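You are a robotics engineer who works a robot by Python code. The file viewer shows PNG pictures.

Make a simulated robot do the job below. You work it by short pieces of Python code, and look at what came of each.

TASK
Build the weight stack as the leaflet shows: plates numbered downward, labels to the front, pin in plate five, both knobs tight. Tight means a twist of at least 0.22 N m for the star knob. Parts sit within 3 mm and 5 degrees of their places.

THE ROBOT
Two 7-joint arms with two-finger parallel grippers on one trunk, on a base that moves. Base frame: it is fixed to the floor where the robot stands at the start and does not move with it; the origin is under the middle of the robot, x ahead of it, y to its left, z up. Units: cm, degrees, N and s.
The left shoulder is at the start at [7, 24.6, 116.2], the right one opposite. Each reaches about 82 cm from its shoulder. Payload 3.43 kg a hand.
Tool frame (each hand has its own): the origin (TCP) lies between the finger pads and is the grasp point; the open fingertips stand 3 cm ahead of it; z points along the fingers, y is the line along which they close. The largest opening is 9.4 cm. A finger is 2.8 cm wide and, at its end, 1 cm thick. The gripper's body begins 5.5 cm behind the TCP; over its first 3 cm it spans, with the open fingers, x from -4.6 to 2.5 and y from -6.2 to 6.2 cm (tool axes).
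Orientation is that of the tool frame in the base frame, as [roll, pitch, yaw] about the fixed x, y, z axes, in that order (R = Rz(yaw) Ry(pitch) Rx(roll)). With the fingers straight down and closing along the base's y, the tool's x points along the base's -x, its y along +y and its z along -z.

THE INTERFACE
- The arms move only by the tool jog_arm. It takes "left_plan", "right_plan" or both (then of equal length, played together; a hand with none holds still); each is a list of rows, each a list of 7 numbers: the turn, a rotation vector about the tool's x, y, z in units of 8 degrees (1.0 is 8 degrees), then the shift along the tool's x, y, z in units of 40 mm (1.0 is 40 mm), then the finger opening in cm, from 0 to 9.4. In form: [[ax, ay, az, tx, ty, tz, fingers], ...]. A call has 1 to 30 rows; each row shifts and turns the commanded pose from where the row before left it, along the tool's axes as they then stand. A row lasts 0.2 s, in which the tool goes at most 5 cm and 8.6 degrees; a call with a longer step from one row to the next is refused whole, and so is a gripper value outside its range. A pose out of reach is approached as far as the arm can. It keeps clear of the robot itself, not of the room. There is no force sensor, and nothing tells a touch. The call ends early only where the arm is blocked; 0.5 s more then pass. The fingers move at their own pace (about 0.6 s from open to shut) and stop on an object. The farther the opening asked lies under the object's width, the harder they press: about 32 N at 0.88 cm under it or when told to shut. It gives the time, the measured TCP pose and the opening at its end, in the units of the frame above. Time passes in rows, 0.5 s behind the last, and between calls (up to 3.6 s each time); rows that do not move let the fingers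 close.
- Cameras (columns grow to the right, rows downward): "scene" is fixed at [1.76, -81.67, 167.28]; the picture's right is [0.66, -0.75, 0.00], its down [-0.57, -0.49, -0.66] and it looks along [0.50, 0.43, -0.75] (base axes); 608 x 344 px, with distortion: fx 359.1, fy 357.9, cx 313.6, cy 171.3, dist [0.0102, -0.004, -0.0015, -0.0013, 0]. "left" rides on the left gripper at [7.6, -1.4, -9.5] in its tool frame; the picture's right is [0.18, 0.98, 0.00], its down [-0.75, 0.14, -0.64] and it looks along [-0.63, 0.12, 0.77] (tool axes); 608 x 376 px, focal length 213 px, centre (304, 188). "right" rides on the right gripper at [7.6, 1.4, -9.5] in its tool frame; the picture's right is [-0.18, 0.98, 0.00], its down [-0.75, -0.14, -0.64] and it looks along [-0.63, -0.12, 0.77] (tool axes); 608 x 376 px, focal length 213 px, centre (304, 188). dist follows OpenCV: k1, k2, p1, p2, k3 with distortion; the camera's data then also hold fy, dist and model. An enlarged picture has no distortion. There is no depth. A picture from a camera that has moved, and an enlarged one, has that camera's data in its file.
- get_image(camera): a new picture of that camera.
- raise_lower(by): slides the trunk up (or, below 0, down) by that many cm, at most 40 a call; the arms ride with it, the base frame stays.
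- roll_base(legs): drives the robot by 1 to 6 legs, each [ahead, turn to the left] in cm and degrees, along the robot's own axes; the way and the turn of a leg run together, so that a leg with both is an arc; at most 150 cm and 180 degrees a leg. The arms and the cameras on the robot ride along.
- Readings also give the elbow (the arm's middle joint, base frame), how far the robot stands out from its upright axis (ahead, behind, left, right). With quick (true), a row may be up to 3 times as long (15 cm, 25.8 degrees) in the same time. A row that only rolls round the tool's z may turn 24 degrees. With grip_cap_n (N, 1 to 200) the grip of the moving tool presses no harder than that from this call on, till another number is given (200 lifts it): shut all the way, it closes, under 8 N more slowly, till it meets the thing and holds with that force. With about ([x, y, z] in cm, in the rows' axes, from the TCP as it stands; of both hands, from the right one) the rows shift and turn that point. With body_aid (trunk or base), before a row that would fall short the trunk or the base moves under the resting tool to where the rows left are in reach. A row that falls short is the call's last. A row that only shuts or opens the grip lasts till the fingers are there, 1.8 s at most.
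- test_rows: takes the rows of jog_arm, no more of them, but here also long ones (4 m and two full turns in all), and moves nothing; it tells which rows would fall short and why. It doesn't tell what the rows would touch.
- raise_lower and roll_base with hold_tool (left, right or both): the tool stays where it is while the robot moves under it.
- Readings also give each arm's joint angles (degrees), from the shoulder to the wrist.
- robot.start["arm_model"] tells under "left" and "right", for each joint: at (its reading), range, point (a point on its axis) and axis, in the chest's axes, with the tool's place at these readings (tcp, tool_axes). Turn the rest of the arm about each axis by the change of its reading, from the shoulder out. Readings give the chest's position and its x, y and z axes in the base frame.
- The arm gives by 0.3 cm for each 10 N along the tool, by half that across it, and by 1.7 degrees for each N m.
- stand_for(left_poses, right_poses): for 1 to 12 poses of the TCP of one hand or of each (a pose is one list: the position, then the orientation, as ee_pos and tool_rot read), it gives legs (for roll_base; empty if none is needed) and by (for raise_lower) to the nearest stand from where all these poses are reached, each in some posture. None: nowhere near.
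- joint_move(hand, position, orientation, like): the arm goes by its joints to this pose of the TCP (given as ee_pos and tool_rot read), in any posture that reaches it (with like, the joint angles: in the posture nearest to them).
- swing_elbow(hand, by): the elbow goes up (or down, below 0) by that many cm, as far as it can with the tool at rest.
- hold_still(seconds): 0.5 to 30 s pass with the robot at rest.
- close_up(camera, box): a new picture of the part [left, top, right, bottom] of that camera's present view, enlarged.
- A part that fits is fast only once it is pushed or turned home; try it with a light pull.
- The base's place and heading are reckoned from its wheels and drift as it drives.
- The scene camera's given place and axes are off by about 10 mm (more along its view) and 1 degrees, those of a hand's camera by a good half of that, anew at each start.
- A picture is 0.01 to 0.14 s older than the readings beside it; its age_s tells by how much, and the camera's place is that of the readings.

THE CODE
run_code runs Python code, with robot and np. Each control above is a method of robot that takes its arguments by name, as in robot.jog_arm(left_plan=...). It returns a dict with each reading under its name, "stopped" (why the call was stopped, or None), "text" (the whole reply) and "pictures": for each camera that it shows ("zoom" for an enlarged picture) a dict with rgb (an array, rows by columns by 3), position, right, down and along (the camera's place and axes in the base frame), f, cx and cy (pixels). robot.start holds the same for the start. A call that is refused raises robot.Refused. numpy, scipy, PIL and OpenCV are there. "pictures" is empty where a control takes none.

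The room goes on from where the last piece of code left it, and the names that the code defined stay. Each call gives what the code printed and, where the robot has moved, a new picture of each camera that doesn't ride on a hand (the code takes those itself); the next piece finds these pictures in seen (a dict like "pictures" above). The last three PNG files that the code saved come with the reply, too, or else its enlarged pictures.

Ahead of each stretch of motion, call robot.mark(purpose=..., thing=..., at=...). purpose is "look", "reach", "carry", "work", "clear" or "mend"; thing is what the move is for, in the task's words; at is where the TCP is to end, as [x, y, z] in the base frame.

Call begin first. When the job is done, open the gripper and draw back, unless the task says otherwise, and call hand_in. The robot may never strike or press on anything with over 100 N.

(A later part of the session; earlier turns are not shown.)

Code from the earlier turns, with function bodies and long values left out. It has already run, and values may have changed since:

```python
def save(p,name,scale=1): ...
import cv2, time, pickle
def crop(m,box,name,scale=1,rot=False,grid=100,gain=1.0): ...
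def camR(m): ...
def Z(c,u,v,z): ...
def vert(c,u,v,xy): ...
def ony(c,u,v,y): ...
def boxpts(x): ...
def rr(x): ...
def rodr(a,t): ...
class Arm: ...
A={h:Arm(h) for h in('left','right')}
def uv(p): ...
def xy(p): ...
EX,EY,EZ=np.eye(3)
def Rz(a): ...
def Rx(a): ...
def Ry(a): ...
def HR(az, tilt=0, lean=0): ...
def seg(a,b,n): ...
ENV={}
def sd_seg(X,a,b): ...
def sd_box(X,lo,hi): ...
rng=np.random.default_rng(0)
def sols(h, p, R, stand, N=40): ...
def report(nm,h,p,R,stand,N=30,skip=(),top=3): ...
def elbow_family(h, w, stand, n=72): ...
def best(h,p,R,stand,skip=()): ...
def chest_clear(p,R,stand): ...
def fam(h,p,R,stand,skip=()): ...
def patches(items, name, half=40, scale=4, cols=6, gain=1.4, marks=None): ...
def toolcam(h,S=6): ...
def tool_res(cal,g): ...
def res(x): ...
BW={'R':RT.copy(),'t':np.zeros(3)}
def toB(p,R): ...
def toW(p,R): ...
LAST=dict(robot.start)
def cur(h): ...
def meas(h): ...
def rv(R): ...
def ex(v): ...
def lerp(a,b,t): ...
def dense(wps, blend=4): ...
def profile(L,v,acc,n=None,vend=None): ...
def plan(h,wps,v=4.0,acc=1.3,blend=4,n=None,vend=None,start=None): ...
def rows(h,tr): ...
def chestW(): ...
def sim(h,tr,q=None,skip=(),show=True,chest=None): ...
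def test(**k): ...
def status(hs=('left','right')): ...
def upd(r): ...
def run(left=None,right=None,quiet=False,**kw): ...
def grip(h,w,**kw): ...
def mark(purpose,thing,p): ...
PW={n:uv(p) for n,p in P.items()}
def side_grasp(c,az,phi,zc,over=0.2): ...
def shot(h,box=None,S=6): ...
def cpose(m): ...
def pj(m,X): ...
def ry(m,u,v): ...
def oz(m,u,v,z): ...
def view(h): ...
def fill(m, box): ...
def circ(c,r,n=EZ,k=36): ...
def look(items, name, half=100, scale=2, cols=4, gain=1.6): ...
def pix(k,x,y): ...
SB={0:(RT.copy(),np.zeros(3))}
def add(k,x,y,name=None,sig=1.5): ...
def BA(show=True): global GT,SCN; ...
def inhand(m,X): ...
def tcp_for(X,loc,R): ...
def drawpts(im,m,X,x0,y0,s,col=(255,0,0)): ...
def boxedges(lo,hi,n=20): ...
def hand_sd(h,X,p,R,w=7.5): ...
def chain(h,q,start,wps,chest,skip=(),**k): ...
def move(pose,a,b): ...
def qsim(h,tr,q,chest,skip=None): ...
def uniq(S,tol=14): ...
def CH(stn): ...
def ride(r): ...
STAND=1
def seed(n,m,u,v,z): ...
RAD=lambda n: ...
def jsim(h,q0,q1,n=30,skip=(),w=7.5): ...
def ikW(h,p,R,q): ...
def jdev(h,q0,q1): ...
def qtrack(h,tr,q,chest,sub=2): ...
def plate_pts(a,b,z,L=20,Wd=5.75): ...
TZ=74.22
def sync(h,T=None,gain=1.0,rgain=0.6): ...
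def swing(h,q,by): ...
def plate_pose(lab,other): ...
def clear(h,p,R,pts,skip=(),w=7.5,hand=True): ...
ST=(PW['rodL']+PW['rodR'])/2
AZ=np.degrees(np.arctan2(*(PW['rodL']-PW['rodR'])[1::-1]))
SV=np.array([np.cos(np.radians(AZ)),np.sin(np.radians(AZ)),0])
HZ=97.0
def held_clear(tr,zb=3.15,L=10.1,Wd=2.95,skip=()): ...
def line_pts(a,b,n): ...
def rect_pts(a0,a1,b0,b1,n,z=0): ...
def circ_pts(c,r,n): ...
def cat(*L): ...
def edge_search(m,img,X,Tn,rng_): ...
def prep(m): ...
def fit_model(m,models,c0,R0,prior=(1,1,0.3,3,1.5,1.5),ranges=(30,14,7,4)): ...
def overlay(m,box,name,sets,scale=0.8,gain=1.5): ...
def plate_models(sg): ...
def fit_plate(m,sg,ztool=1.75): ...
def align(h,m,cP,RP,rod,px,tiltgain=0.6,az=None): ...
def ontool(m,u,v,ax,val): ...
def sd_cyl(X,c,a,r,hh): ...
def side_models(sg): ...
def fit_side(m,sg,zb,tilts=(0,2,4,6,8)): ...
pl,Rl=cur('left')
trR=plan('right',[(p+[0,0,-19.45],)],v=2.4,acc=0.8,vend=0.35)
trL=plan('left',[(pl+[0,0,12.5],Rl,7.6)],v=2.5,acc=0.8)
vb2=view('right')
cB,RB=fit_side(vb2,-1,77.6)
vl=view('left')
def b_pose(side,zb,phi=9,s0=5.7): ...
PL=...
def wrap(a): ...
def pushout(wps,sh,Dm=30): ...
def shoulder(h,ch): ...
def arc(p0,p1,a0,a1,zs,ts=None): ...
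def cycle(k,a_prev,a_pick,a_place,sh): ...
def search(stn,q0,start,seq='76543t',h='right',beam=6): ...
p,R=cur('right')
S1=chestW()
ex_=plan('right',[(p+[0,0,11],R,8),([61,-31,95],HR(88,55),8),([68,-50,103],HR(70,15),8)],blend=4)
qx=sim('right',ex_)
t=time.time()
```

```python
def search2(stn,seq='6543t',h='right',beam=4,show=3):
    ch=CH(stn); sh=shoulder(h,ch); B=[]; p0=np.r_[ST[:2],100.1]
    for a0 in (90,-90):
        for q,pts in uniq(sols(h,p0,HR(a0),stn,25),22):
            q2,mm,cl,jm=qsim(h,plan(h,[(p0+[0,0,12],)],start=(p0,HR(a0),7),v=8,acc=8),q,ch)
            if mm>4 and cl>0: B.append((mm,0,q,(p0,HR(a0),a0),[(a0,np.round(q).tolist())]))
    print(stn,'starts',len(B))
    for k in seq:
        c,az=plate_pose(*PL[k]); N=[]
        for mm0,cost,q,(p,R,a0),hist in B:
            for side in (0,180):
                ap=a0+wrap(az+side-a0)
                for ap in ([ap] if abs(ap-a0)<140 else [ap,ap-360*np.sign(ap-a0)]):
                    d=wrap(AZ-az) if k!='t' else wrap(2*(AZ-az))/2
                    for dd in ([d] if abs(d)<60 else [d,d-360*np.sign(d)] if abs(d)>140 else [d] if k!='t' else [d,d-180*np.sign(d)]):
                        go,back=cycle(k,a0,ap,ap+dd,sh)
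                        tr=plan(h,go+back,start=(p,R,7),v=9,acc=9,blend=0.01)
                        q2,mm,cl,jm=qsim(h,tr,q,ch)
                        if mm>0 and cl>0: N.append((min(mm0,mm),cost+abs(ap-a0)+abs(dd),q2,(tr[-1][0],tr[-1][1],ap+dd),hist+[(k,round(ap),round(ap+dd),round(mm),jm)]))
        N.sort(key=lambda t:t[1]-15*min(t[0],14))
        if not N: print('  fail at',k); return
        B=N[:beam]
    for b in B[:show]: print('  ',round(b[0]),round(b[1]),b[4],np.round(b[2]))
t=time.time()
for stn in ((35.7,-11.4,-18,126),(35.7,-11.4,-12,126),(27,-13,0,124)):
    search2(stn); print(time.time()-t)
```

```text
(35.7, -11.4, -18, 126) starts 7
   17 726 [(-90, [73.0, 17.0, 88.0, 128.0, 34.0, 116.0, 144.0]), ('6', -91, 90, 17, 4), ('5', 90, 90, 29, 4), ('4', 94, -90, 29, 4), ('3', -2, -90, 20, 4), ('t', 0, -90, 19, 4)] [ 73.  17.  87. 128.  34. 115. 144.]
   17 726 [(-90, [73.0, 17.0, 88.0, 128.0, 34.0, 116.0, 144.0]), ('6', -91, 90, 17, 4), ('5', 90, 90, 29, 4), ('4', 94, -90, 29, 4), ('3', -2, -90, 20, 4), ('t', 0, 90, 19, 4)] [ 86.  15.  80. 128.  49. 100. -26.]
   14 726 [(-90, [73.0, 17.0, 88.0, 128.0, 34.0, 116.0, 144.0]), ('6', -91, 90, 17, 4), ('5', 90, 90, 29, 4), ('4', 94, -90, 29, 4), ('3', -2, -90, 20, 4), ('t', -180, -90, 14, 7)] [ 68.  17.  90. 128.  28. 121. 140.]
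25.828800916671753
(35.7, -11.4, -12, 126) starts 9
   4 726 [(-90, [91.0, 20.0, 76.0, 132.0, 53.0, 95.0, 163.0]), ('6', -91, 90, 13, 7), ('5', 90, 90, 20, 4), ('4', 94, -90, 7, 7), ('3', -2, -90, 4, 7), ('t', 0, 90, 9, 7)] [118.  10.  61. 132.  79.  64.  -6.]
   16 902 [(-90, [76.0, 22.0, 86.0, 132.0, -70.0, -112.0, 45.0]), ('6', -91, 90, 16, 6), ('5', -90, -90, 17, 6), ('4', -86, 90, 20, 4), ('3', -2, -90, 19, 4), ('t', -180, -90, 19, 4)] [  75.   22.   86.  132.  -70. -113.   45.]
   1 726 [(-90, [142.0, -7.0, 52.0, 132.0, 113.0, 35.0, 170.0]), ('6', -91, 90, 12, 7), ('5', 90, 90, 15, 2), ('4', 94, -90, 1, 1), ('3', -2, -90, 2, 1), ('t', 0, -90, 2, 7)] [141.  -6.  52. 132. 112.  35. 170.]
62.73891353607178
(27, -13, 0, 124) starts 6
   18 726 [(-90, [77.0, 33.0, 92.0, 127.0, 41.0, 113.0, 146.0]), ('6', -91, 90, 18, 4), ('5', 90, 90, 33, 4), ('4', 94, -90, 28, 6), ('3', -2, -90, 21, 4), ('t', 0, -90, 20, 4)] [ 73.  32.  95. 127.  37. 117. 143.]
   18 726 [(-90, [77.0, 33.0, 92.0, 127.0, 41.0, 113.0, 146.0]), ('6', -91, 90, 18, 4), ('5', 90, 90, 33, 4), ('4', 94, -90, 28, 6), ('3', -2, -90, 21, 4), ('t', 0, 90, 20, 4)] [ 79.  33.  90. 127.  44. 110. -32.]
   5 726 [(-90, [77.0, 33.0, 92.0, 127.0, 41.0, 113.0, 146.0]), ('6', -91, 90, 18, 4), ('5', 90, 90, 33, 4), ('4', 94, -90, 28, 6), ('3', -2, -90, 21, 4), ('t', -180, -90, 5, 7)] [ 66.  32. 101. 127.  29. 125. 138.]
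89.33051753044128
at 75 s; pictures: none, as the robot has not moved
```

```python
def chain_from(stn,q,a0,seq='6543t',h='right',beam=3):
    ch=CH(stn); sh=shoulder(h,ch); p0=np.r_[ST[:2],100.1]; B=[(99,0,q,(p0,HR(a0),a0),[])]
    for k in seq:
        c,az=plate_pose(*PL[k]); N=[]
        for mm0,cost,q,(p,R,a0),hist in B:
            for side in (0,180):
                ap=a0+wrap(az+side-a0)
                for ap in ([ap] if abs(ap-a0)<140 else [ap,ap-360*np.sign(ap-a0)]):
                    d=wrap(AZ-az) if k!='t' else wrap(2*(AZ-az))/2
                    for dd in ([d] if abs(d)<60 else [d,d-360*np.sign(d)] if abs(d)>140 else [d] if k!='t' else [d,d-180*np.sign(d)]):
                        go,back=cycle(k,a0,ap,ap+dd,sh)
                        tr=plan(h,go+back,start=(p,R,7),v=9,acc=9,blend=0.01)
                        q2,mm,cl,jm=qsim(h,tr,q,ch)
                        if mm>0 and cl>0: N.append((min(mm0,mm),cost+abs(ap-a0)+abs(dd),q2,(tr[-1][0],tr[-1][1],ap+dd),hist+[(k,round(ap),round(ap+dd),round(mm),jm)]))
        N.sort(key=lambda t:t[1]-15*min(t[0],14))
        if not N: return None
        B=N[:beam]
    return B[0]
Q1=(35.7,-11.4,6,122); Q2=(26.8,-12,0,122)
c7,az7=plate_pose(*PL['7']); g7=np.r_[c7[:2],77.4]
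for a_pick,a_place in ((87.3,-89.7),(87.3,270.3),(-92.7,90.3),(-92.7,-269.7)):
    for q,pts in uniq(sols('right',g7,HR(a_pick),Q1,30),25):
        if clear('right',g7,HR(a_pick),pts,hand=False)[0][0]<4: continue
        up=plan('right',[(g7+[0,0,27],)],start=(g7,HR(a_pick),6),v=8,acc=8); q1,m1,c1,j1=qsim('right',up,q,CH(Q1))
        e=move(up[-1],CH(Q1),CH(Q2)); S=np.r_[ST[:2],0]
        tr=plan('right',arc(e[0],S,a_pick-6,a_place,[105,109,113,113])[1:]+[(np.r_[ST[:2],100.1],HR(a_place))],start=e,v=8,acc=8,blend=.01)
        q2,m2,c2,j2=qsim('right',tr,q1,CH(Q2))
        if min(m1,m2)>5:
            b=chain_from(Q2,q2,a_place); print(a_pick,a_place,np.round(q),round(min(m1,m2)),np.round(q2),b and (round(b[0]),round(b[1]),b[4]))
```

```text
87.3 270.3 [ 96.  24.   1.  60.   5. -42.  91.] 6 [138.  13.  46. 128. -46. -52.   6.] None
87.3 270.3 [ 81.  47.  54.  60. -55. -59. 122.] 29 [ 95.  34.  80. 128. -61. -98.  34.] (18, 902, [('6', 89, 270, 18, 4), ('5', 270, 270, 32, 4), ('4', 274, 450, 32, 4), ('3', 358, 270, 23, 4), ('t', 180, 270, 21, 4)])
87.3 270.3 [ 56.  51. 100.  60. -78. -77. 129.] 13 [  52.   28.  117.  128.  -51. -151.   59.] None
87.3 270.3 [ 92.  37.  25.  60. -31. -48. 110.] 19 [119.  26.  60. 128. -57. -74.  22.] (0, 902, [('6', 89, 270, 0, 1), ('5', 270, 270, 30, 1), ('4', 274, 450, 22, 7), ('3', 358, 270, 22, 7), ('t', 360, 270, 2, 7)])
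-92.7 90.3 [ 39.  45. 134.  60.  33.  90.  77.] 13 [ 76.  34.  97. 128.  40. 118. -38.] (18, 720, [('6', 89, -90, 18, 4), ('5', -90, -90, 25, 6), ('4', -86, 90, 25, 6), ('3', -2, -90, 23, 4), ('t', 0, -90, 21, 4)])
-92.7 90.3 [ 90.  41.  34.  60. 114.  51.  88.] 17 [131.  19.  51. 128.  96.  61. -19.] None
-92.7 90.3 [ 52.  51. 107.  60.  54.  79.  85.] 32 [ 87.  35.  87. 128.  51. 107. -31.] (17, 720, [('6', 89, -90, 18, 4), ('5', -90, -90, 22, 7), ('4', -86, 90, 25, 7), ('3', -2, -90, 17, 7), ('t', 0, 90, 21, 4)])
-92.7 90.3 [ 80.  48.  56.  60. -57. -60. -57.] 26 [  94.   34.   82.  128.  -61. -100. -146.] None
at 75 s; pictures: none, as the robot has not moved
```

```python
p,R=cur('right'); S1=chestW()
for wps in ([(p+[0,0,10],R,8),([61,-33,92],HR(88,62),8),([68,-57,99],HR(66,15),8)],
            [(p+[0,0,10],R,8),([61,-33,91],HR(90,68),8),([66,-52,94],HR(90,50),8),([76,-66,94],HR(66,10),8)],
            [(p+[0,0,10],R,8),([61,-33,91],HR(90,68),8),([64,-55,92],HR(90,40),8),([70,-68,90],HR(64,0),8)]):
    ex_=plan('right',wps,blend=4); qx=sim('right',ex_)
    e=move(ex_[-1],S1,CH(Q1)); print('   after turn',e[0])
    q,e=chain('right',qx,e,[(g7+[0,0,9],HR(87.3)),(g7,)],CH(Q1))
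pl,Rl=cur('left'); e=move((pl,Rl,7.6),S1,CH(Q1)); print(e[0]); e=move(e,CH(Q1),CH(Q2)); print(e[0],rv(e[1]@HR(0).T))
bl,bRl=b_pose(1,HZ); print(bl)
q,e=chain('left',None,e,[(bl+[0,4,5],HR(-90,60),9.4),(bl,bRl)],CH(Q2))
q,e=chain('left',q,e,[b_pose(1,79.1)],CH(Q2))
```

```text
right rows 15 err 0.01 lim 18 q [152.  43.  -1. 112. -22. -48. 113.] el [ 41. -60. 139.] [(-0.46, 'rodR', 'fing', 0), (1.11, 'pin', 'wrist', 0), (1.63, 'pin', 'flange', 0), (2.62, 'pin', 'body2', 1)]
   after turn [ 83.763 -39.98   98.961]
right rows 10 err 0.01 lim 20 q [ 94.  33.  17.  60. -20. -45. 104.] el [ 72. -48. 121.] [(-0.11, 'stem', 'fing', 2), (3.4, 'stem', 'body', 4), (5.23, 'stem', 'body2', 4), (7.22, 'stem', 'wrist', 9)]
right rows 19 err 0.01 lim 26 q [122.  45.  21.  79. -24. -61. 113.] el [ 47. -62. 131.] [(-0.46, 'rodR', 'fing', 0), (1.12, 'pin', 'wrist', 0), (1.63, 'pin', 'flange', 0), (2.61, 'pin', 'body2', 1)]
   after turn [ 94.724 -44.968  93.963]
right rows 8 err 0.01 lim 49 q [ 93.  36.  23.  60. -28. -47. 109.] el [ 71. -49. 120.] [(5.12, 'stem', 'fing', 0), (5.87, 'stem', 'body', 2), (6.61, 'stem', 'body2', 3), (7.22, 'stem', 'wrist', 7)]
right rows 20 err 0.01 lim 26 q [126.  46.  11.  89. -40. -52. 122.] el [ 46. -62. 132.] [(-0.46, 'rodR', 'fing', 0), (1.11, 'pin', 'wrist', 0), (1.63, 'pin', 'flange', 0), (2.62, 'pin', 'body2', 1)]
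   after turn [ 90.049 -49.229  89.965]
right rows 7 err 0.00 lim 46 q [ 92.  38.  26.  60. -32. -48. 111.] el [ 71. -49. 120.] [(5.07, 'stem', 'body', 0), (5.99, 'stem', 'body2', 1), (6.14, 'stem', 'fing', 0), (7.22, 'stem', 'wrist', 6)]
[ 60.37   -6.64  112.475]
[ 51.832  -9.845 112.475] [ -0.626  -0.02  -71.558]
[ 60.082 -11.516  98.432]
left rows 15 err 0.68 lim 0 q [  51.   61.   91.  126.  152.   23. -114.] el [ 47.  36. 112.] [(-0.68, 'rodL', 'fing', 4), (2.38, 'rodL', 'body', 14), (5.33, 'rodL', 'body2', 14)]
left rows 8 err 0.00 lim 11 q [  29.   44.   97.   94.  153.   39. -143.] el [ 45.  31. 102.] [(2.38, 'rodL', 'body', 0), (3.1, 'leaf', 'body', 7), (3.9, 'rodL', 'fing', 0), (5.32, 'rodL', 'body2', 0)]
at 75 s; pictures: none, as the robot has not moved
```

```python
p,R=cur('right'); S1=chestW(); Q1c=(S1[0],Rz(24)@S1[1])
tgt=move((g7+[0,0,11],HR(az7+180),7.5),Q1c,S1); print(tgt[0])
tr0=[(p+[0,0,0.15],R,7.0),(p+[0,0,0.3],R,7.8)]
tr=tr0+plan('right',[(p+[0,0,10],R,8),([61,-33,91],HR(90,68),8),([65,-54,92],HR(88,42),7.5),tgt],blend=[4,4,8],start=tr0[-1])
q=sim('right',tr); test(right=tr)
mark('clear','plate 8',tgt[0]); run(right=tr)
vs=view('scene'); fill(vs,[1550,750,2350,1350]); crop(vs,[1550,750,2350,1350],'a.png',1.5,gain=1.3,grid=0)
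```

```text
[ 73.961 -69.658  88.404]
right rows 21 err 0.00 lim 26 q [115.  40.  15.  75. -30. -54. 115.] el [ 50. -61. 129.] [(0.72, 'pin', 'wrist', 0), (1.31, 'pin', 'flange', 0), (2.32, 'pin', 'fore', 0), (2.6, 'pin', 'body2', 3)]
every row is in reach
right at [ 73.61 -69.74  88.6 ] dp [-0.35 -0.08  0.2 ] dr [-0.04  0.58  0.02] w 7.54 q [116.  41.  15.  76. -31. -54. 116.] el [ 50. -61. 129.]
chest [ 35.7 -11.4 122. ] t 79.7
at 80 s; pictures: scene, a.png
```

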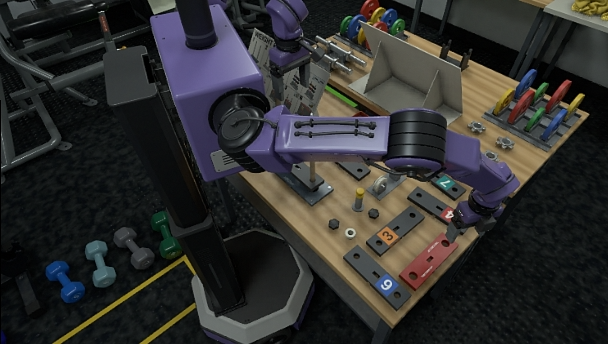

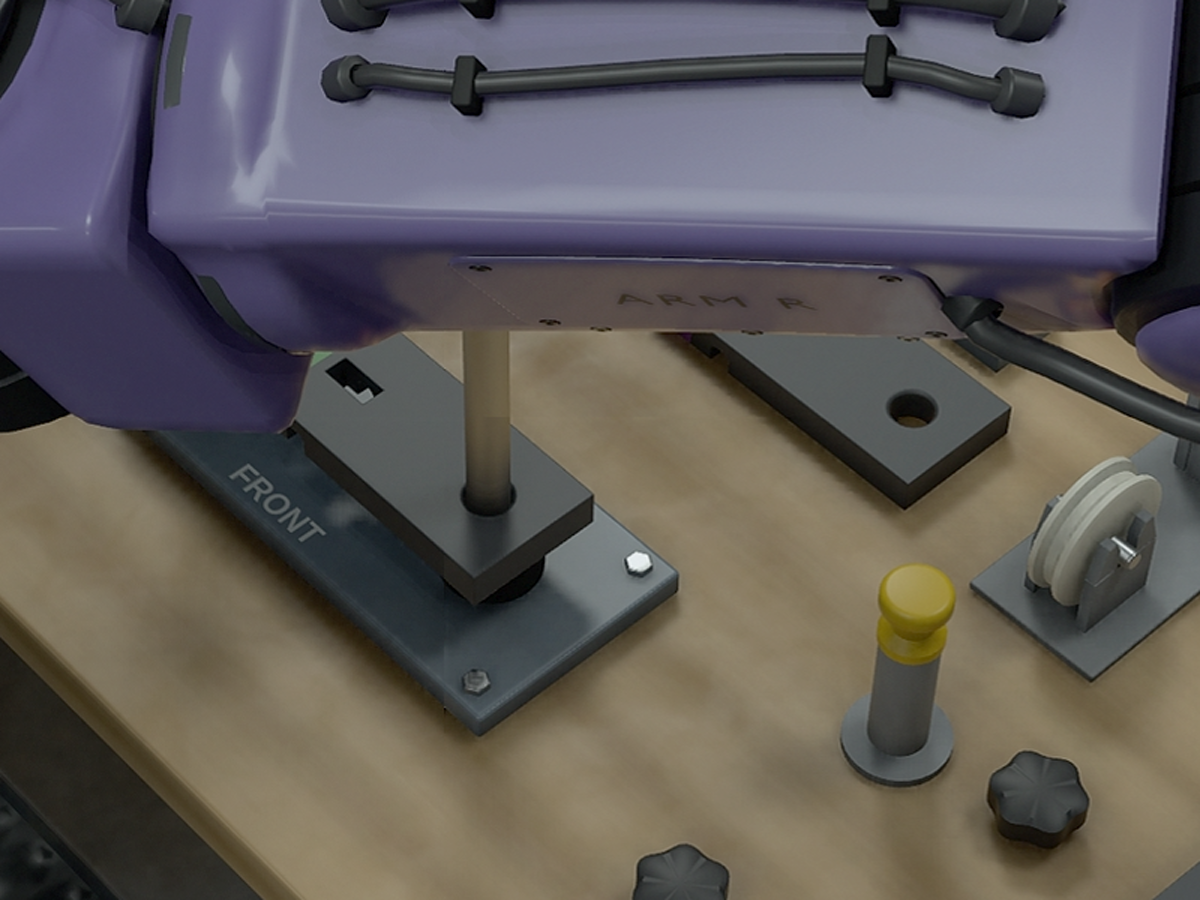

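```python
def vertz(m,u,v,xy_):
    p,d=ry(m,u,v); t=(np.array(xy_[:2])-p[:2])@d[:2]/(d[:2]@d[:2]); q=p+t*d; return q[2],np.linalg.norm(q[:2]-xy_[:2])
SU=np.cross(SV,EZ)
for q,(a,b) in (((473,577),(-10,-2.9)),((593,496),(-10,2.9)),((475,605),(-10,-2.9)),((593,522),(-10,2.9))): print(vertz(vs,1550+q[0]/1.5,750+q[1]/1.5,ST+a*SV+b*SU))
def new_stand():
    global STAND
    STAND+=1; SB[STAND]=(BW['R'].copy(),BW['t'].copy())
mark('reach','plate 7',g7)
r=robot.roll_base(legs=[[0,24.0]]); ride(r); new_stand(); status()
for by in (-8,-11,-14):
    q=swing('right',LAST['right_joint angles'],by); sim('right',plan('right',[(g7,HR(az7+180))]),q)
```

```text
(np.float64(79.31385488635425), np.float64(0.056010507454925126))
(np.float64(79.06904696513459), np.float64(0.08716106213949036))
(np.float64(77.7167469952635), np.float64(0.007861083658881017))
(np.float64(77.5990676871468), np.float64(0.06710565008241484))
base [33.84, -15.16, -0.8] W [ 35.76 -11.46 122.  ] 6.24
left at [ 60.14  -6.5  112.62] dp [0. 0. 0.] dr [0. 0. 0.] w 7.59 q [135.  26.  78. 134. 103.  83.   2.] el [ 58.  26. 141.]
right at [ 94.06 -49.16  88.45] dp [0. 0. 0.] dr [0. 0. 0.] w 7.54 q [116.  41.  15.  76. -31. -54. 116.] el [ 69. -51. 129.]
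chest [ 35.8 -11.5 122. ] t 82.0
right rows 6 err 0.01 lim 37 q [ 76.  50.  63.  60. -61. -63. 125.] el [ 67. -53. 116.] [(6.63, 'stem', 'body', 0), (6.68, 'stem', 'body2', 1), (7.23, 'stem', 'wrist', 5), (7.59, 'stem', 'fing', 0)]
right rows 6 err 0.01 lim 34 q [ 66.  52.  82.  60. -71. -70. 128.] el [ 66. -54. 113.] [(6.63, 'stem', 'body', 0), (6.68, 'stem', 'body2', 1), (7.23, 'stem', 'wrist', 5), (7.59, 'stem', 'fing', 0)]
right rows 6 err 0.01 lim 32 q [ 54.  52. 103.  60. -80. -78. 130.] el [ 64. -54. 111.] [(6.63, 'stem', 'body', 0), (6.68, 'stem', 'body2', 1), (7.23, 'stem', 'wrist', 5), (7.59, 'stem', 'fing', 0)]
at 82 s; pictures: scene
```

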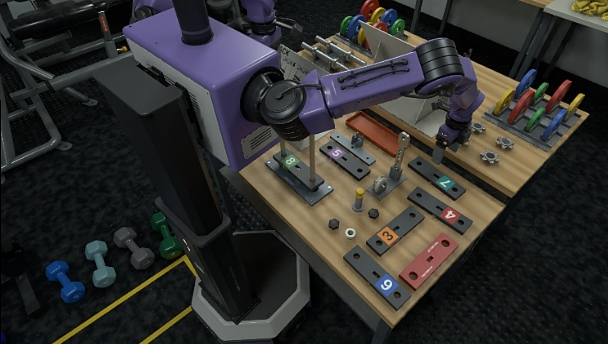

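```python
r=robot.swing_elbow(hand='right',by=-8); upd(r); status(('right',))
def table_models():
    lab=rect_pts(1.6,6.0,-2.39,2.39,12); slot=rect_pts(-1.1,1.1,-0.46,0.46,6)
    return [lab,cat(lab,slot),cat(lab,slot,circ_pts((7.5,0,-0.15),0.885,24),circ_pts((-7.5,0,-0.15),0.885,24))]
def pre_fit(h,k,models=None,name='a.png'):
    m=view(h); m['st']=STAND; c,az=plate_pose(*PL[k]); R0=Rz(az); models=models or table_models()
    u=pj(m,rect_pts(-9.5,9.5,-1.5,1.5,6)[0]@R0.T+c); box=[u[:,0].min()-70,max(u[:,1].min()-30,0),u[:,0].max()+70,u[:,1].max()+30]; fill(m,box)
    c1,R1=fit_model(m,models,c,R0,prior=(.6,.6,.05,1.5,.1,.1),ranges=(26,12,6,4))
    print('plate',c1,'d',c1-c,'daz %.2f'%rv(R1@R0.T)[2])
    box=[max(box[0]-100,0),box[1],box[2]+100,box[3]]
    overlay(m,box,name,[(models[-1][0]@R1.T+c1,(255,0,0)),(rect_pts(-10,10,-2.9,2.9,20)[0]@R1.T+c1,(255,255,0))],0.6)
    return m,c1,np.degrees(np.arctan2(R1[1,0],R1[0,0]))
m7,c1,az1=pre_fit('right','7')
```

```text
right at [ 94.1  -49.15  88.48] dp [0.04 0.   0.03] dr [0. 0. 0.] w 7.54 q [ 92.  60.  62.  76. -61. -77. 135.] el [ 65. -57. 121.]
chest [ 35.8 -11.4 122. ] t 83.7
fit n=110 med=0.48 in=0.95 x [ 0.077 -0.032  0.03   0.146 -0.005 -0.001]
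plate [ 94.304 -49.111  75.623] d [-0.035 -0.075  0.03 ] daz 0.15
at 84 s; pictures: scene, a.png
```

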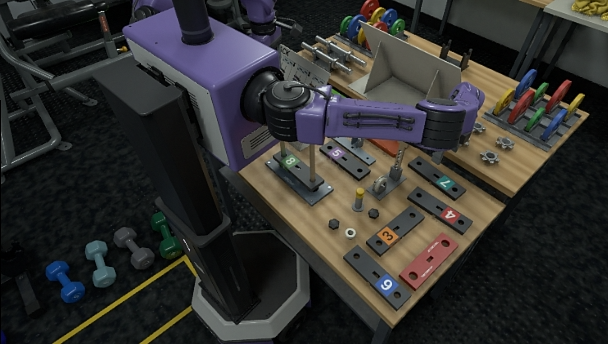

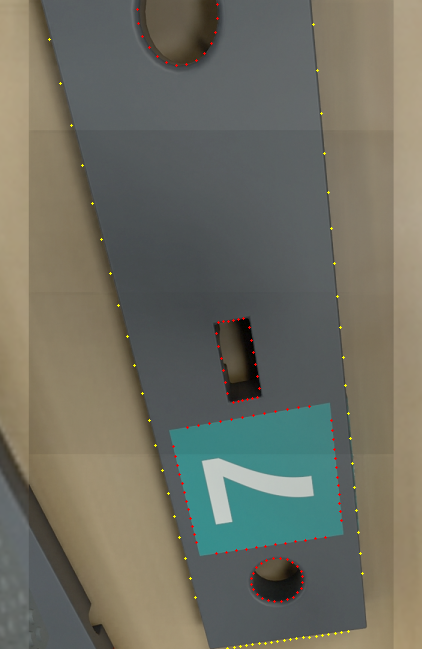

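```python
def pick(h,m,c1,a_hand,z=TZ+3.25,w=7.3,wmin=5.4):
    sync(h,m['T'],1.0,1.0); g=np.r_[c1[:2],z]; R=HR(a_hand)
    ok=run(**{h:plan(h,[(g+[0,0,4],R,w),(g,R,w)],v=2.4,acc=0.9,vend=0.45,blend=1.5)+[(g,R,0)]})
    return g,R,ok and wmin<LAST[h+'_width']
g,R,ok=pick('right',m7,c1,az1+180); print(ok)
if ok:
    mark('carry','plate 7',[ST[0],ST[1],HZ+3.1])
    tr=plan('right',[(g+[0,0,25],)],v=3.8,acc=1.0); held_clear(tr); run(right=tr)
    r=robot.roll_base(legs=[[-9.0,-6.2]]); ride(r); new_stand(); status()
    vl=view('left'); vr=view('right'); vl['st']=vr['st']=STAND
    save(dict(rgb=vl['small']),'a.png',2); save(dict(rgb=vr['small']),'b.png',2)
```

```text
right at [ 94.37 -49.01  77.53] dp [0.06 0.1  0.06] dr [-0.11 -0.2  -0.13] w 5.81 q [ 77.  50.  63.  60. -61. -62. 125.] el [ 68. -53. 116.]
chest [ 35.7 -11.4 122.2] t 86.7
True
held {'stem': (6.73, 0), 'pulley': (13.95, 1), 'pin': (24.36, 0), 'leaf': (31.95, 8), 'rodR': (33.92, 0), 'rodL': (42.36, 0)}
right at [ 94.27 -48.94 102.5 ] dp [-0.04  0.17  0.03] dr [-0.   -0.1  -0.13] w 5.81 q [109.  65.  64.  84. -51. -99. 145.] el [ 62. -59. 125.]
chest [ 36.  -11.5 122.1] t 90.2
base [25.59, -14.8, -6.8] W [ 26.43 -12.18 121.99] 0.13
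left at [ 51.38  -9.68 112.63] dp [0. 0. 0.] dr [0. 0. 0.] w 7.59 q [136.  26.  78. 134. 104.  83.   2.] el [ 53.  23. 141.]
right at [ 80.55 -55.57 102.72] dp [0. 0. 0.] dr [0. 0. 0.] w 5.81 q [109.  65.  64.  84. -51. -99. 145.] el [ 48. -62. 125.]
chest [ 26.4 -12.2 122. ] t 91.7
at 92 s; pictures: scene, a.png, b.png
```

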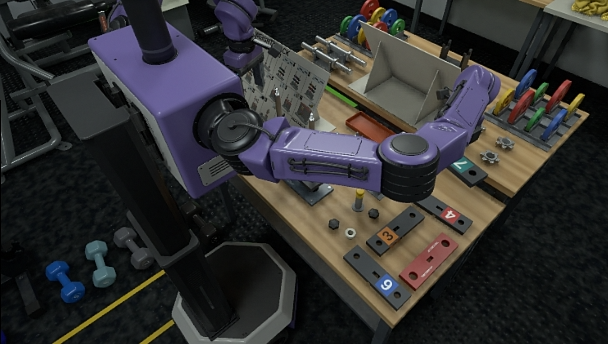

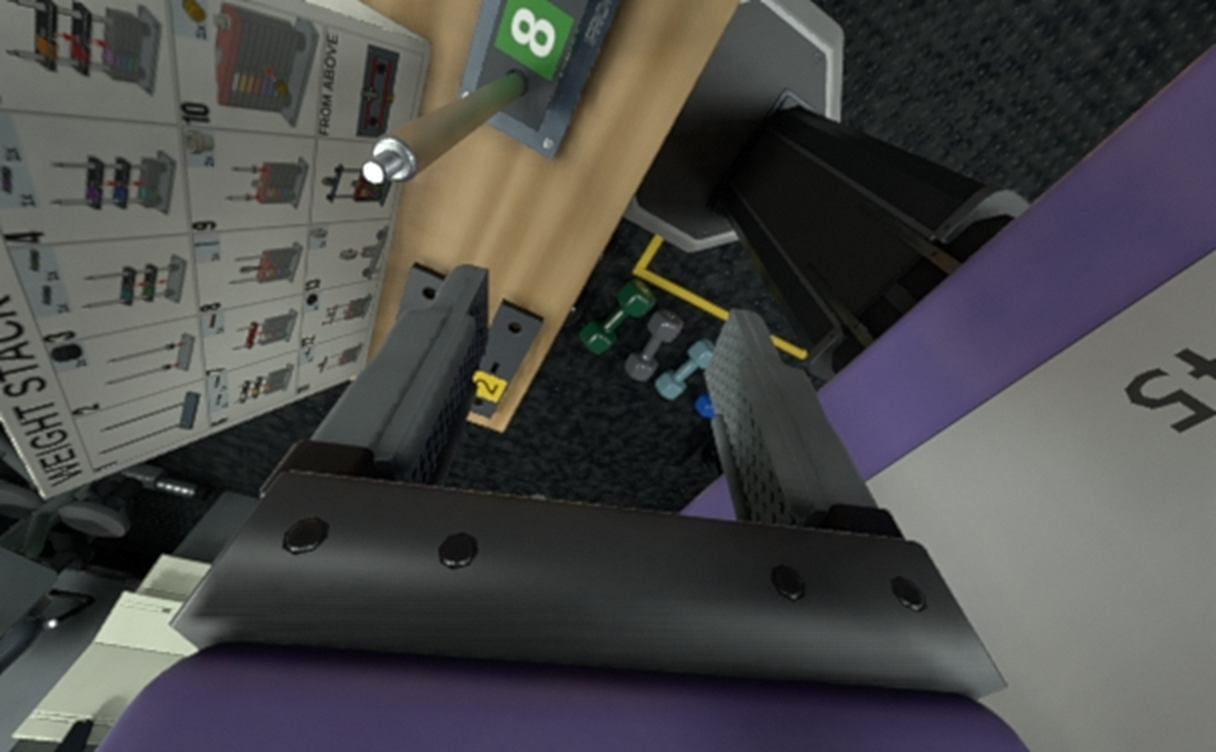

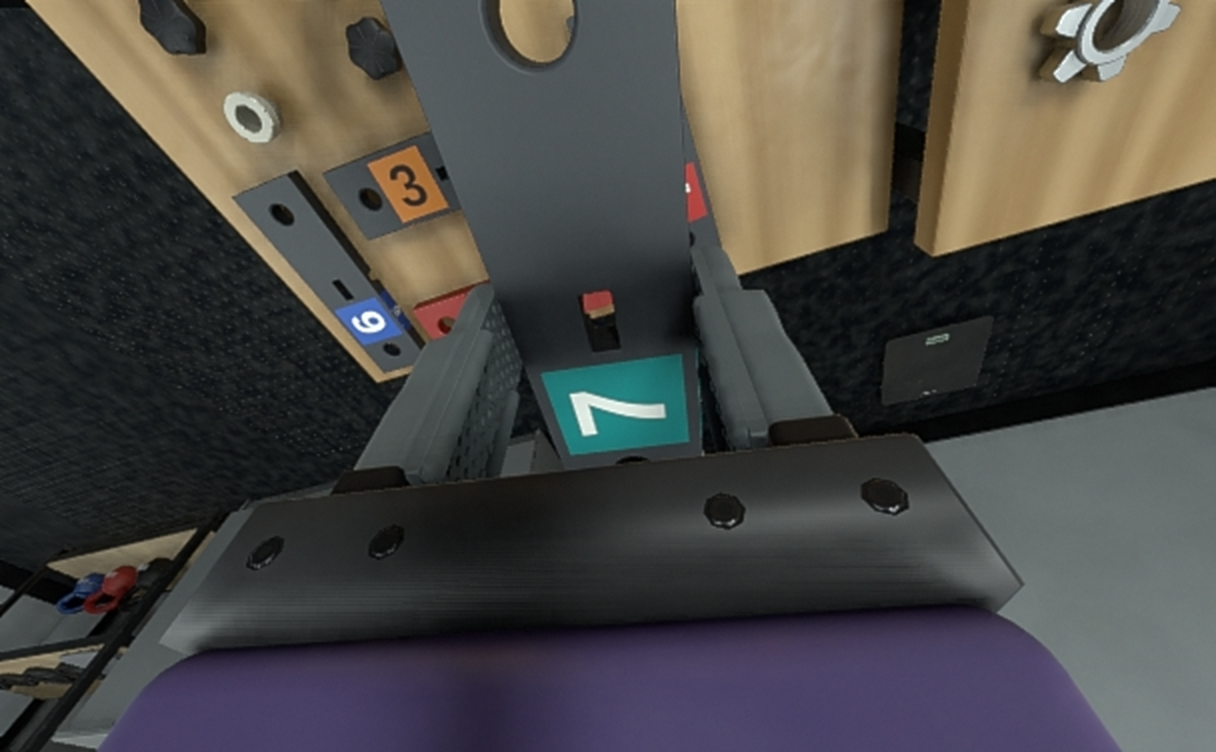

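```python
look([(vl,n,PW[n],RAD(n)) for n in ('rodL','bFL','p2R','p1R','leafR','leafTL')]+[(vr,n,PW[n],RAD(n)) for n in ('p6L','p6R','p3N','bush','p6c1','p3c4')],'a.png',half=60,scale=2.5,cols=6)
```

```text
at 92 s; pictures: a.png
```

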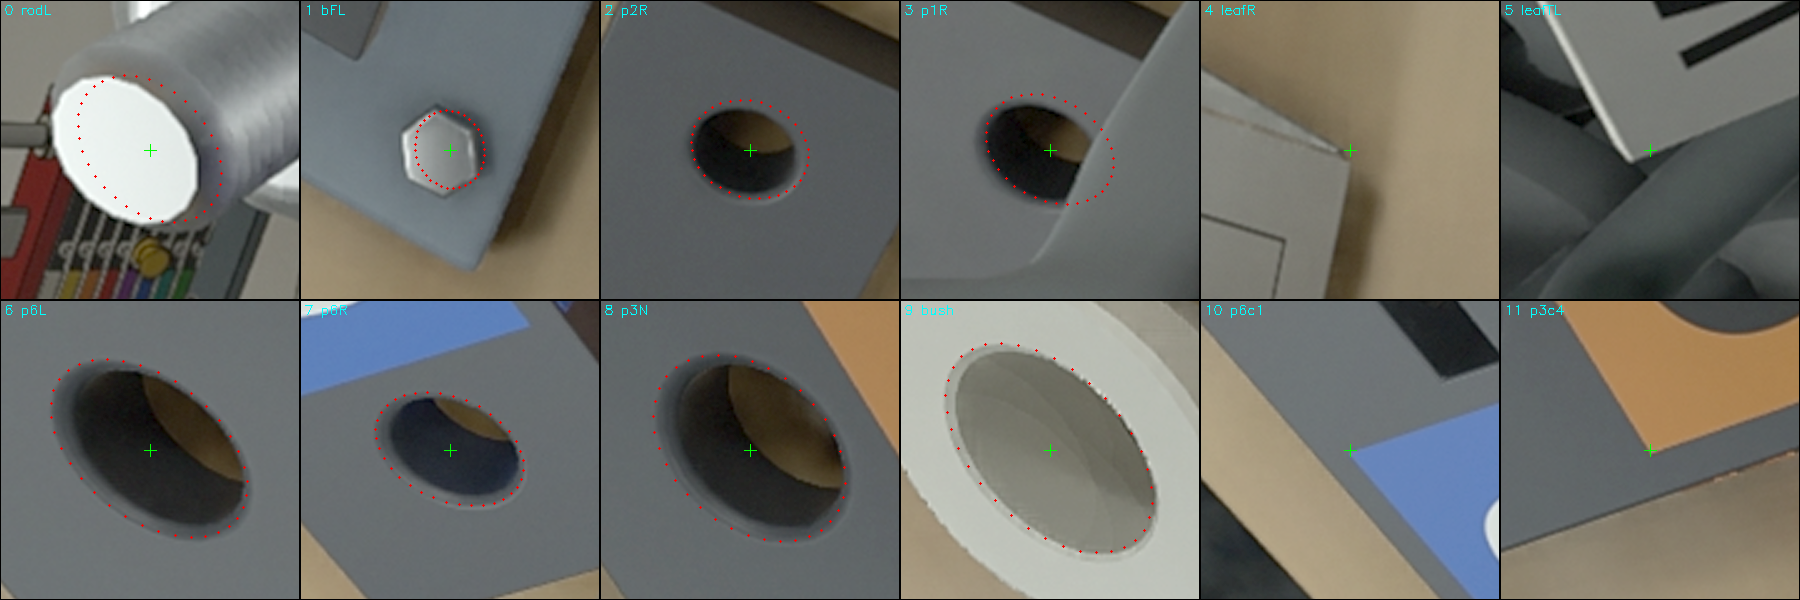

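```python
for k,(a,b) in {0:(125,150),1:(436,152),2:(746,156),3:(1040,156),6:(153,451),7:(452,452),8:(753,450),9:(1054,448),10:(1352,455),11:(1653,452)}.items(): add(k,a,b,sig=1.2)
BA(); ST=(PW['rodL']+PW['rodR'])/2; print(ST,np.degrees(np.arctan2(*(PW['rodL']-PW['rodR'])[1::-1])))
sync('left',vl['T']); sync('right',vr['T'])
ch=chestW(); pl,Rl=cur('left'); bl,bRl=b_pose(1,HZ); out=[]
for k in range(50):
    pm=np.array([rng.uniform(52,62),rng.uniform(-4,4),rng.uniform(103,113)]); Rm=HR(rng.uniform(-110,-60),rng.uniform(30,85))@Rz(rng.uniform(-25,25))
    tr=plan('left',[(pm,Rm,9),(bl+[0,4.5,1.5],bRl@Ry(-rng.uniform(0,8)),9.4),(bl,bRl)],blend=[6,2])
    Q,em=qtrack('left',tr,LAST['left_joint angles'],ch)
    if em>0.1: continue
    q2,mm,cl,jm=qsim('left',plan('left',[b_pose(1,79.1)],start=tr[-1],v=5,acc=5),Q[-1],ch,skip=())
    out.append((np.abs(np.diff(Q,axis=0)).sum(),round(mm),jm,round(cl,1),len(tr),np.round(Q[-1]),np.round(q2),np.abs(np.diff(Q,axis=0)).max().round(),tr))
out.sort(key=lambda t:t[0])
for o in out[:12]: print(round(o[0]),*o[1:8])
```

```text
cal [[ 0.312 -0.793 -0.546 -0.003 -0.804 -0.183]
 [ 0.123  0.213  0.346  0.333 -0.738 -0.021]
 [-0.515  0.237  0.189 -0.049 -0.089 -0.591]] [ 2.46  -6.49   2.161  3.939  1.387  2.924  4.783]
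rms 0.573985783410338 [('knob1', 0, np.float64(2.5)), ('knob2', 1, np.float64(2.4)), ('knob1', 1, np.float64(2.1)), ('knob1', -1, np.float64(1.8))]
view corr [[-0.03  -0.025 -0.013  0.003  0.012 -0.033]
 [ 0.05   0.016  0.005 -0.03   0.08  -0.008]
 [-0.007 -0.003 -0.009 -0.082  0.035 -0.043]
 [ 0.007  0.002 -0.019  0.03  -0.037  0.024]]
stand corr [[-0.015  0.011 -0.001  0.018]
 [ 0.    -0.     0.    -0.   ]
 [ 0.085  0.02   0.02   0.033]]
[ 60.103 -17.153 106.652] 90.23122075563187
447 6 5 6.4 15 [  55.   60.   87.  125.  158.   23. -118.] [  32.   44.   93.   94.  157.   39. -146.] 9.0
467 0 5 6.4 18 [  59.   60.   83.  125.  164.   23. -123.] [  36.   44.   89.   94.  163.   39. -149.] 7.0
at 92 s; pictures: none, as the robot has not moved
```

```python
for by in (-8,-14,-20):
    q0=swing('left',LAST['left_joint angles'],by); print(by,np.round(q0))
    tr=plan('left',[([56,1,109],HR(-85,50),9),(bl+[0,4.5,1.5],bRl@Ry(-4),9.4),(bl,bRl)],blend=[6,2])
    q=sim('left',tr,q0); sim('left',plan('left',[b_pose(1,79.1)],start=tr[-1]),q)
p,R=cur('right'); a0=np.degrees(np.arctan2(R[1,0],R[0,0])); print(a0)
hovp=np.array([ST[0],ST[1],106.65+0.9+3.25])
trR=plan('right',[([75,-44,109],HR(a0+55)),([68,-30,113],HR(a0+120)),([61.5,-19.5,113.3],HR(AZ+180-10)),(hovp+[0,0,1.5],HR(AZ+180)),(hovp,)],blend=[8,8,3,1],v=4.5,acc=1.6,vend=0.9)
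q=sim('right',trR); held_clear(trR,3.3); sim('right',plan('right',[(hovp+[0,0,-10.7],)],start=trR[-1]),q)
```

```text
-8 [114.  27.  93. 134.  83. 103.   3.]
left rows 15 err 3.43 lim 0 q [  59.   60.   83.  125.  164.   23. -123.] el [ 48.  36. 113.] [(2.37, 'rodL', 'body', 14), (3.28, 'rodL', 'fing', 2), (5.31, 'rodL', 'body2', 14)]
left rows 8 err 0.00 lim 0 q [  36.   44.   89.   94.  163.   39. -149.] el [ 47.  31. 104.] [(2.36, 'rodL', 'body', 0), (3.11, 'leaf', 'body', 7), (3.9, 'rodL', 'fing', 0), (5.31, 'rodL', 'body2', 0)]
-14 [ 99.  25. 103. 134.  68. 118.  -1.]
left rows 15 err 3.43 lim 0 q [  59.   60.   83.  125.  164.   23. -123.] el [ 48.  36. 113.] [(2.37, 'rodL', 'body', 14), (3.28, 'rodL', 'fing', 2), (5.31, 'rodL', 'body2', 14)]
left rows 8 err 0.00 lim 0 q [  36.   44.   89.   94.  163.   39. -149.] el [ 47.  31. 104.] [(2.36, 'rodL', 'body', 0), (3.11, 'leaf', 'body', 7), (3.9, 'rodL', 'fing', 0), (5.31, 'rodL', 'body2', 0)]
-20 [ 86.  21. 112. 134.  50. 136.  -9.]
left rows 15 err 3.43 lim 0 q [  59.   60.   83.  125.  164.   23. -123.] el [ 48.  36. 113.] [(2.37, 'rodL', 'body', 14), (3.28, 'rodL', 'fing', 2), (5.31, 'rodL', 'body2', 14)]
left rows 8 err 0.00 lim 0 q [  36.   44.   89.   94.  163.   39. -149.] el [ 47.  31. 104.] [(2.36, 'rodL', 'body', 0), (3.11, 'leaf', 'body', 7), (3.9, 'rodL', 'fing', 0), (5.31, 'rodL', 'body2', 0)]
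81.27113519856796
right rows 27 err 0.01 lim 18 q [ 100.   34.   95.  126.  -38. -115.   40.] el [ 59. -51. 127.] [(3.87, 'rodR', 'fing', 20), (5.56, 'rodL', 'fing', 26), (9.9, 'rodL', 'body', 26), (11.69, 'stem', 'fing', 4)]
held {'rodL': (0.7, 26), 'rodR': (0.7, 26), 'stem': (5.99, 1), 'leaf': (17.02, 19), 'pulley': (19.58, 0), 'pin': (20.29, 3)}
right rows 6 err 0.01 lim 16 q [  85.   35.   89.  127.  -61. -109.   37.] el [ 59. -51. 120.] [(2.1, 'rodL', 'body', 5), (3.1, 'rodL', 'body2', 5), (3.4, 'rodR', 'cam', 5), (4.63, 'rodR', 'body', 3)]
at 92 s; pictures: none, as the robot has not moved
```

```python
def fkW(h,q,ch=None):
    o,Rb=ch or chestW(); p,R,pts,_=A[h].fk(q); return Rb@p+o,Rb@R
def jwps(h,q0,q1,n=8,w=None): return [(*fkW(h,np.array(q0)+(np.array(q1)-q0)*t),w) for t in np.linspace(0,1,n+1)[1:]]
pre=(bl+[0,5.5,2],bRl@Ry(-4)); q0=np.array(LAST['left_joint angles'])
for seedq in ([55,60,87,125,-22,-23,62],[80,60,60,125,10,-25,50],[40,55,105,125,-45,-25,80]):
    q1,e,pts=ikW('left',*pre,seedq); print(np.round(q1),np.round(pts[3])); Ps=jsim('left',q0,q1,w=9)
    tr=plan('left',jwps('left',q0,q1,6,9.4)+[(bl,bRl)],blend=3); Q,em=qtrack('left',tr,q0,ch); print('   ',len(tr),round(em,2),np.round(Q[-1]),np.abs(np.diff(Q,axis=0)).max().round())
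    sim('left',plan('left',[b_pose(1,79.1)],start=tr[-1]),Q[-1])
print(np.round(Ps[::4]))
```

```text
[ 63.  72.  84. 130. -12. -30.  83.] [ 43.  39. 117.]
joint path (-1.23, 'rodL', 'fing', np.float64(0.86)) len 40 dev 17.4 minz 100.4
    19 0.01 [ 77.  57.  64. 125.  25. -24.  43.] 7.0
left rows 8 err 0.00 lim 20 q [ 52.  42.  68.  94.  30. -40.  33.] el [ 51.  30. 107.] [(2.36, 'rodL', 'body', 0), (3.11, 'leaf', 'body', 7), (3.9, 'rodL', 'fing', 0), (5.31, 'rodL', 'body2', 0)]
[ 91.  69.  54. 130.  11. -29.  62.] [ 46.  39. 121.]
joint path (-1.41, 'rodL', 'fing', np.float64(0.86)) len 35 dev 14.4 minz 100.4
    17 0.01 [ 93.  51.  47. 125.  53. -30.  24.] 8.0
left rows 8 err 0.00 lim 20 q [ 65.  35.  50.  94.  55. -47.  19.] el [ 55.  27. 110.] [(2.36, 'rodL', 'body', 0), (3.11, 'leaf', 'body', 7), (3.9, 'rodL', 'fing', 0), (5.31, 'rodL', 'body2', 0)]
[ 40.  72. 108. 130. -26. -34.  96.] [ 42.  39. 114.]
joint path (-0.51, 'rodL', 'fing', np.float64(0.9)) len 46 dev 19.4 minz 100.4
    21 0.01 [ 66.  60.  76. 125.   6. -23.  59.] 7.0
left rows 8 err 0.00 lim 20 q [ 41.  44.  81.  94.  12. -39.  44.] el [ 48.  30. 105.] [(2.36, 'rodL', 'body', 0), (3.11, 'leaf', 'body', 7), (3.9, 'rodL', 'fing', 0), (5.31, 'rodL', 'body2', 0)]
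[[ 51. -10. 113.]
 [ 57. -15. 113.]
 [ 62. -19. 115.]
 [ 66. -19. 118.]
 [ 69. -17. 118.]
 [ 69. -14. 116.]
 [ 66. -11. 111.]
 [ 62.  -7. 103.]]
at 92 s; pictures: none, as the robot has not moved
```

```python
out=[]
for k in range(40):
    sq=np.array([63,72,84,130,-12,-30,83])+rng.uniform(-1,1)*np.array([28,-3,-30,0,23,1,-21]); q1,e,pts=ikW('left',*pre,sq)
    Wp=jwps('left',q0,q1,6,9.4); off=np.array([rng.uniform(-8,0),rng.uniform(6,14),rng.uniform(-3,2)])
    Wp=[(p+off*np.sin(np.pi*(i+1)/6)**0.8*(i<5),R,w) for i,(p,R,w) in enumerate(Wp)]
    tr=plan('left',Wp+[(bl,bRl)],blend=3); Q,em=qtrack('left',tr,q0,ch)
    if em>0.1 or Q[-1][5]>0: continue
    cl=min(min(v.min() for v in hand_sd('left',np.vstack([ENV['rodL'][0],ENV['rodR'][0]]),p,R,w).values())-0.8 for p,R,w in tr)
    out.append((np.abs(np.diff(Q,axis=0)).sum(),round(cl,1),len(tr),np.round(Q[-1]),np.abs(np.diff(Q,axis=0)).max().round(),tr))
out.sort(key=lambda t:t[0]-20*t[1])
for o in out[:8]: print(round(o[0]),*o[1:5])
trL=out[0][-1]; print(np.round([t[0] for t in trL[::2]])); sim('left',trL); test(left=trL,right=trR)
print(np.round([np.linalg.norm(a[0]-b[0]) for a,b in zip(trL+[trL[-1]]*20,trR)]))
```

```text
432 -0.2 19 [ 93.  51.  47. 125.  53. -30.  24.] 8.0
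444 -0.0 20 [ 89.  53.  51. 125.  46. -28.  28.] 8.0
439 -0.4 19 [ 91.  52.  49. 125.  50. -29.  26.] 8.0
477 -0.4 19 [ 99.  46.  39. 125.  65. -35.  17.] 16.0
[[ 52. -10. 112.]
 [ 54. -10. 112.]
 [ 58. -11. 111.]
 [ 62. -11. 112.]
 [ 65. -11. 112.]
 [ 68. -10. 112.]
 [ 68.  -8. 110.]
 [ 64.  -6. 104.]
 [ 60.  -9.  99.]
 [ 60. -12.  98.]]
left rows 19 err 0.01 lim 4 q [ 93.  51.  46. 125.  54. -30.  23.] el [ 53.  34. 121.] [(-0.17, 'rodL', 'fing', 13), (2.37, 'rodL', 'body', 18), (5.31, 'rodL', 'body2', 18), (8.58, 'rodR', 'fing', 7)]
every row is in reach
[54. 52. 49. 46. 43. 40. 37. 35. 32. 31. 29. 28. 27. 27. 27. 27. 25. 23. 21. 20. 19. 18. 17. 16. 15. 14. 14.]
at 92 s; pictures: scene
```

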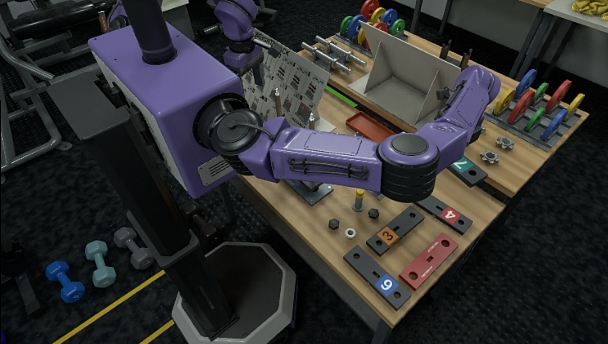

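```python
out=[]; RODS=np.vstack([ENV['rodL'][0],ENV['rodR'][0]])
for k in range(70):
    pre=(bl+[0,rng.uniform(7,11),rng.uniform(1,5)],bRl@Ry(-rng.uniform(0,10)))
    sq=np.array([63,72,84,130,-12,-30,83])+rng.uniform(-0.3,1)*np.array([28,-3,-30,0,23,1,-21]); q1,e,pts=ikW('left',*pre,sq)
    if e>0.05 or q1[3]>137: continue
    Wp=jwps('left',q0,q1,6,9.4); off=np.array([rng.uniform(-9,-2),rng.uniform(3,12),rng.uniform(-3,2)])
    Wp=[(p+off*np.sin(np.pi*(i+1)/6)**0.8*(i<5),R,w) for i,(p,R,w) in enumerate(Wp)]
    tr=plan('left',Wp+[(bl,bRl)],blend=3); Q,em=qtrack('left',tr,q0,ch)
    if em>0.1 or Q[-1][5]>0: continue
    cl=min(min(v.min() for v in hand_sd('left',RODS,p,R,w).values())-0.8 for p,R,w in tr)
    out.append((np.abs(np.diff(Q,axis=0)).sum(),round(cl,1),len(tr),np.round(Q[-1]),np.abs(np.diff(Q,axis=0)).max().round(),Q[:,3].max().round(),tr))
out.sort(key=lambda t:t[0]-60*t[1])
for o in out[:8]: print(round(o[0]),*o[1:6])
trL=out[0][-1]; print(np.round([t[0] for t in trL[::2]])); sim('left',trL); test(left=trL,right=trR)
```

```text
533 1.5 21 [ 92.  51.  48. 125.  51. -29.  25.] 15.0 144.0
490 -0.5 19 [ 80.  56.  60. 125.  31. -25.  39.] 8.0 143.0
536 0.1 20 [ 69.  59.  73. 125.  11. -23.  55.] 8.0 144.0
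476 -1.0 19 [ 83.  56.  57. 125.  36. -25.  36.] 8.0 141.0
[[ 52. -10. 113.]
 [ 54. -11. 113.]
 [ 57. -12. 114.]
 [ 59. -12. 116.]
 [ 62. -12. 117.]
 [ 65. -11. 119.]
 [ 66.  -9. 118.]
 [ 64.  -6. 112.]
 [ 61.  -5. 105.]
 [ 60.  -9. 100.]
 [ 60. -12.  98.]]
left rows 21 err 0.01 lim 0 q [ 92.  51.  48. 125.  52. -30.  25.] el [ 53.  34. 121.] [(1.47, 'rodL', 'fing', 15), (2.37, 'rodL', 'body', 20), (5.31, 'rodL', 'body2', 20), (11.21, 'rodR', 'fing', 6)]
every row is in reach
at 92 s; pictures: scene
```

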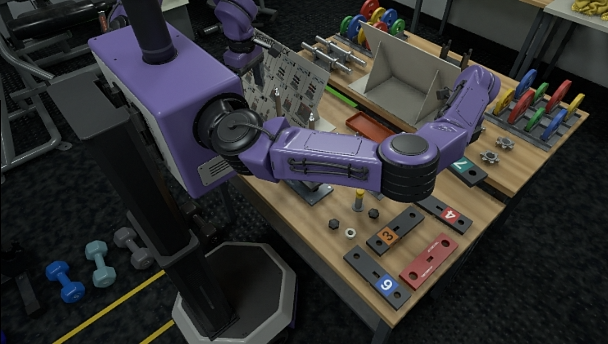

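```python
out=[]
for k in range(50):
    w1=(np.array([rng.uniform(61,68),rng.uniform(-5,0),rng.uniform(110,114)]),HR(rng.uniform(-85,-55),rng.uniform(25,50)),9.4)
    w2=(np.array([rng.uniform(60,62),rng.uniform(-3,0),rng.uniform(100,103)]),HR(rng.uniform(-92,-80),rng.uniform(62,78)),9.4)
    tr=plan('left',[w1,w2,(bl+[0,4,0.3],bRl@Ry(-2)),(bl,bRl)],blend=[5,4,2]); Q,em=qtrack('left',tr,q0,ch)
    if em>0.1 or Q[-1][5]>0: continue
    cl=min(min(v.min() for v in hand_sd('left',RODS,p,R,w).values())-0.8 for p,R,w in tr)
    out.append((np.abs(np.diff(Q,axis=0)).sum(),round(cl,1),len(tr),np.round(Q[-1]),np.abs(np.diff(Q,axis=0)).max().round(),Q[:,3].max().round(),tr))
out.sort(key=lambda t:t[0]-60*t[1]); print(len(out))
for o in out[:8]: print(round(o[0]),*o[1:6])
trL=out[0][-1]; print(np.round([t[0] for t in trL[::2]])); sim('left',trL); test(left=trL,right=trR)
```

```text
0
Traceback (most recent call last):
  File "code78", line 12, in <module>
    trL=out[0][-1]; print(np.round([t[0] for t in trL[::2]])); sim('left',trL); test(left=trL,right=trR)
        ~~~^^^
IndexError: list index out of range
at 92 s; pictures: none, as the robot has not moved
```

```python
for az1,az2 in ((-75,-86),(-50,-70),(-100,-100)):
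    w1=(np.array([65,-3,112.]),HR(az1,38),9.4); w2=(np.array([61,-1.5,101.5]),HR(az2,70),9.4)
    tr=plan('left',[w1,w2,(bl+[0,4,0.3],bRl@Ry(-2)),(bl,bRl)],blend=[5,4,2]); Q,em=qtrack('left',tr,q0,ch); print(em); print(np.round(Q[::3]))
```

```text
0.004357943943645044
[[ 136.   26.   78.  134.  104.   83.    2.]
 [ 135.   32.   76.  136.  101.   80.   -1.]
 [ 133.   43.   72.  138.   96.   73.   -5.]
 [ 129.   54.   69.  139.   93.   66.  -13.]
 [ 124.   64.   67.  138.   94.   58.  -22.]
 [ 117.   72.   65.  138.   98.   48.  -32.]
 [ 108.   78.   63.  139.  108.   38.  -49.]
 [  95.   81.   63.  137.  129.   31.  -79.]
 [  80.   75.   68.  132.  154.   29. -112.]
 [  64.   66.   79.  127.  164.   27. -124.]
 [  60.   61.   82.  126.  164.   23. -123.]]
2.012819010147026
[[ 136.   26.   78.  134.  104.   83.    2.]
 [ 136.   31.   76.  136.  100.   80.    3.]
 [ 136.   40.   72.  139.   95.   74.    7.]
 [ 135.   49.   67.  142.   87.   67.   11.]
 [ 133.   58.   63.  144.   79.   60.   15.]
 [ 132.   65.   56.  144.   74.   48.   15.]
 [ 135.   70.   40.  144.   79.   29.    5.]
 [ 134.   75.   26.  144.   93.   11.  -18.]
 [ 105.   84.   44.  144.  129.    8.  -70.]
 [  75.   78.   70.  137.  164.   17. -115.]
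 [  66.   69.   77.  129.  164.   25. -123.]
 [  60.   62.   82.  126.  164.   24. -124.]]
0.0046487537751314124
[[ 136.   26.   78.  134.  104.   83.    2.]
 [ 134.   31.   76.  135.  102.   80.   -4.]
 [ 131.   40.   73.  136.   99.   76.  -14.]
 [ 127.   50.   72.  135.   99.   72.  -28.]
 [ 122.   57.   71.  132.  103.   69.  -45.]
 [ 115.   62.   72.  128.  109.   67.  -61.]
 [ 107.   68.   71.  128.  116.   60.  -73.]
 [  97.   73.   70.  129.  125.   53.  -87.]
 [  86.   74.   70.  127.  139.   47. -104.]
 [  73.   70.   74.  127.  155.   35. -118.]
 [  62.   64.   80.  126.  164.   25. -124.]
 [  59.   60.   83.  125.  164.   23. -123.]]
at 92 s; pictures: none, as the robot has not moved
```

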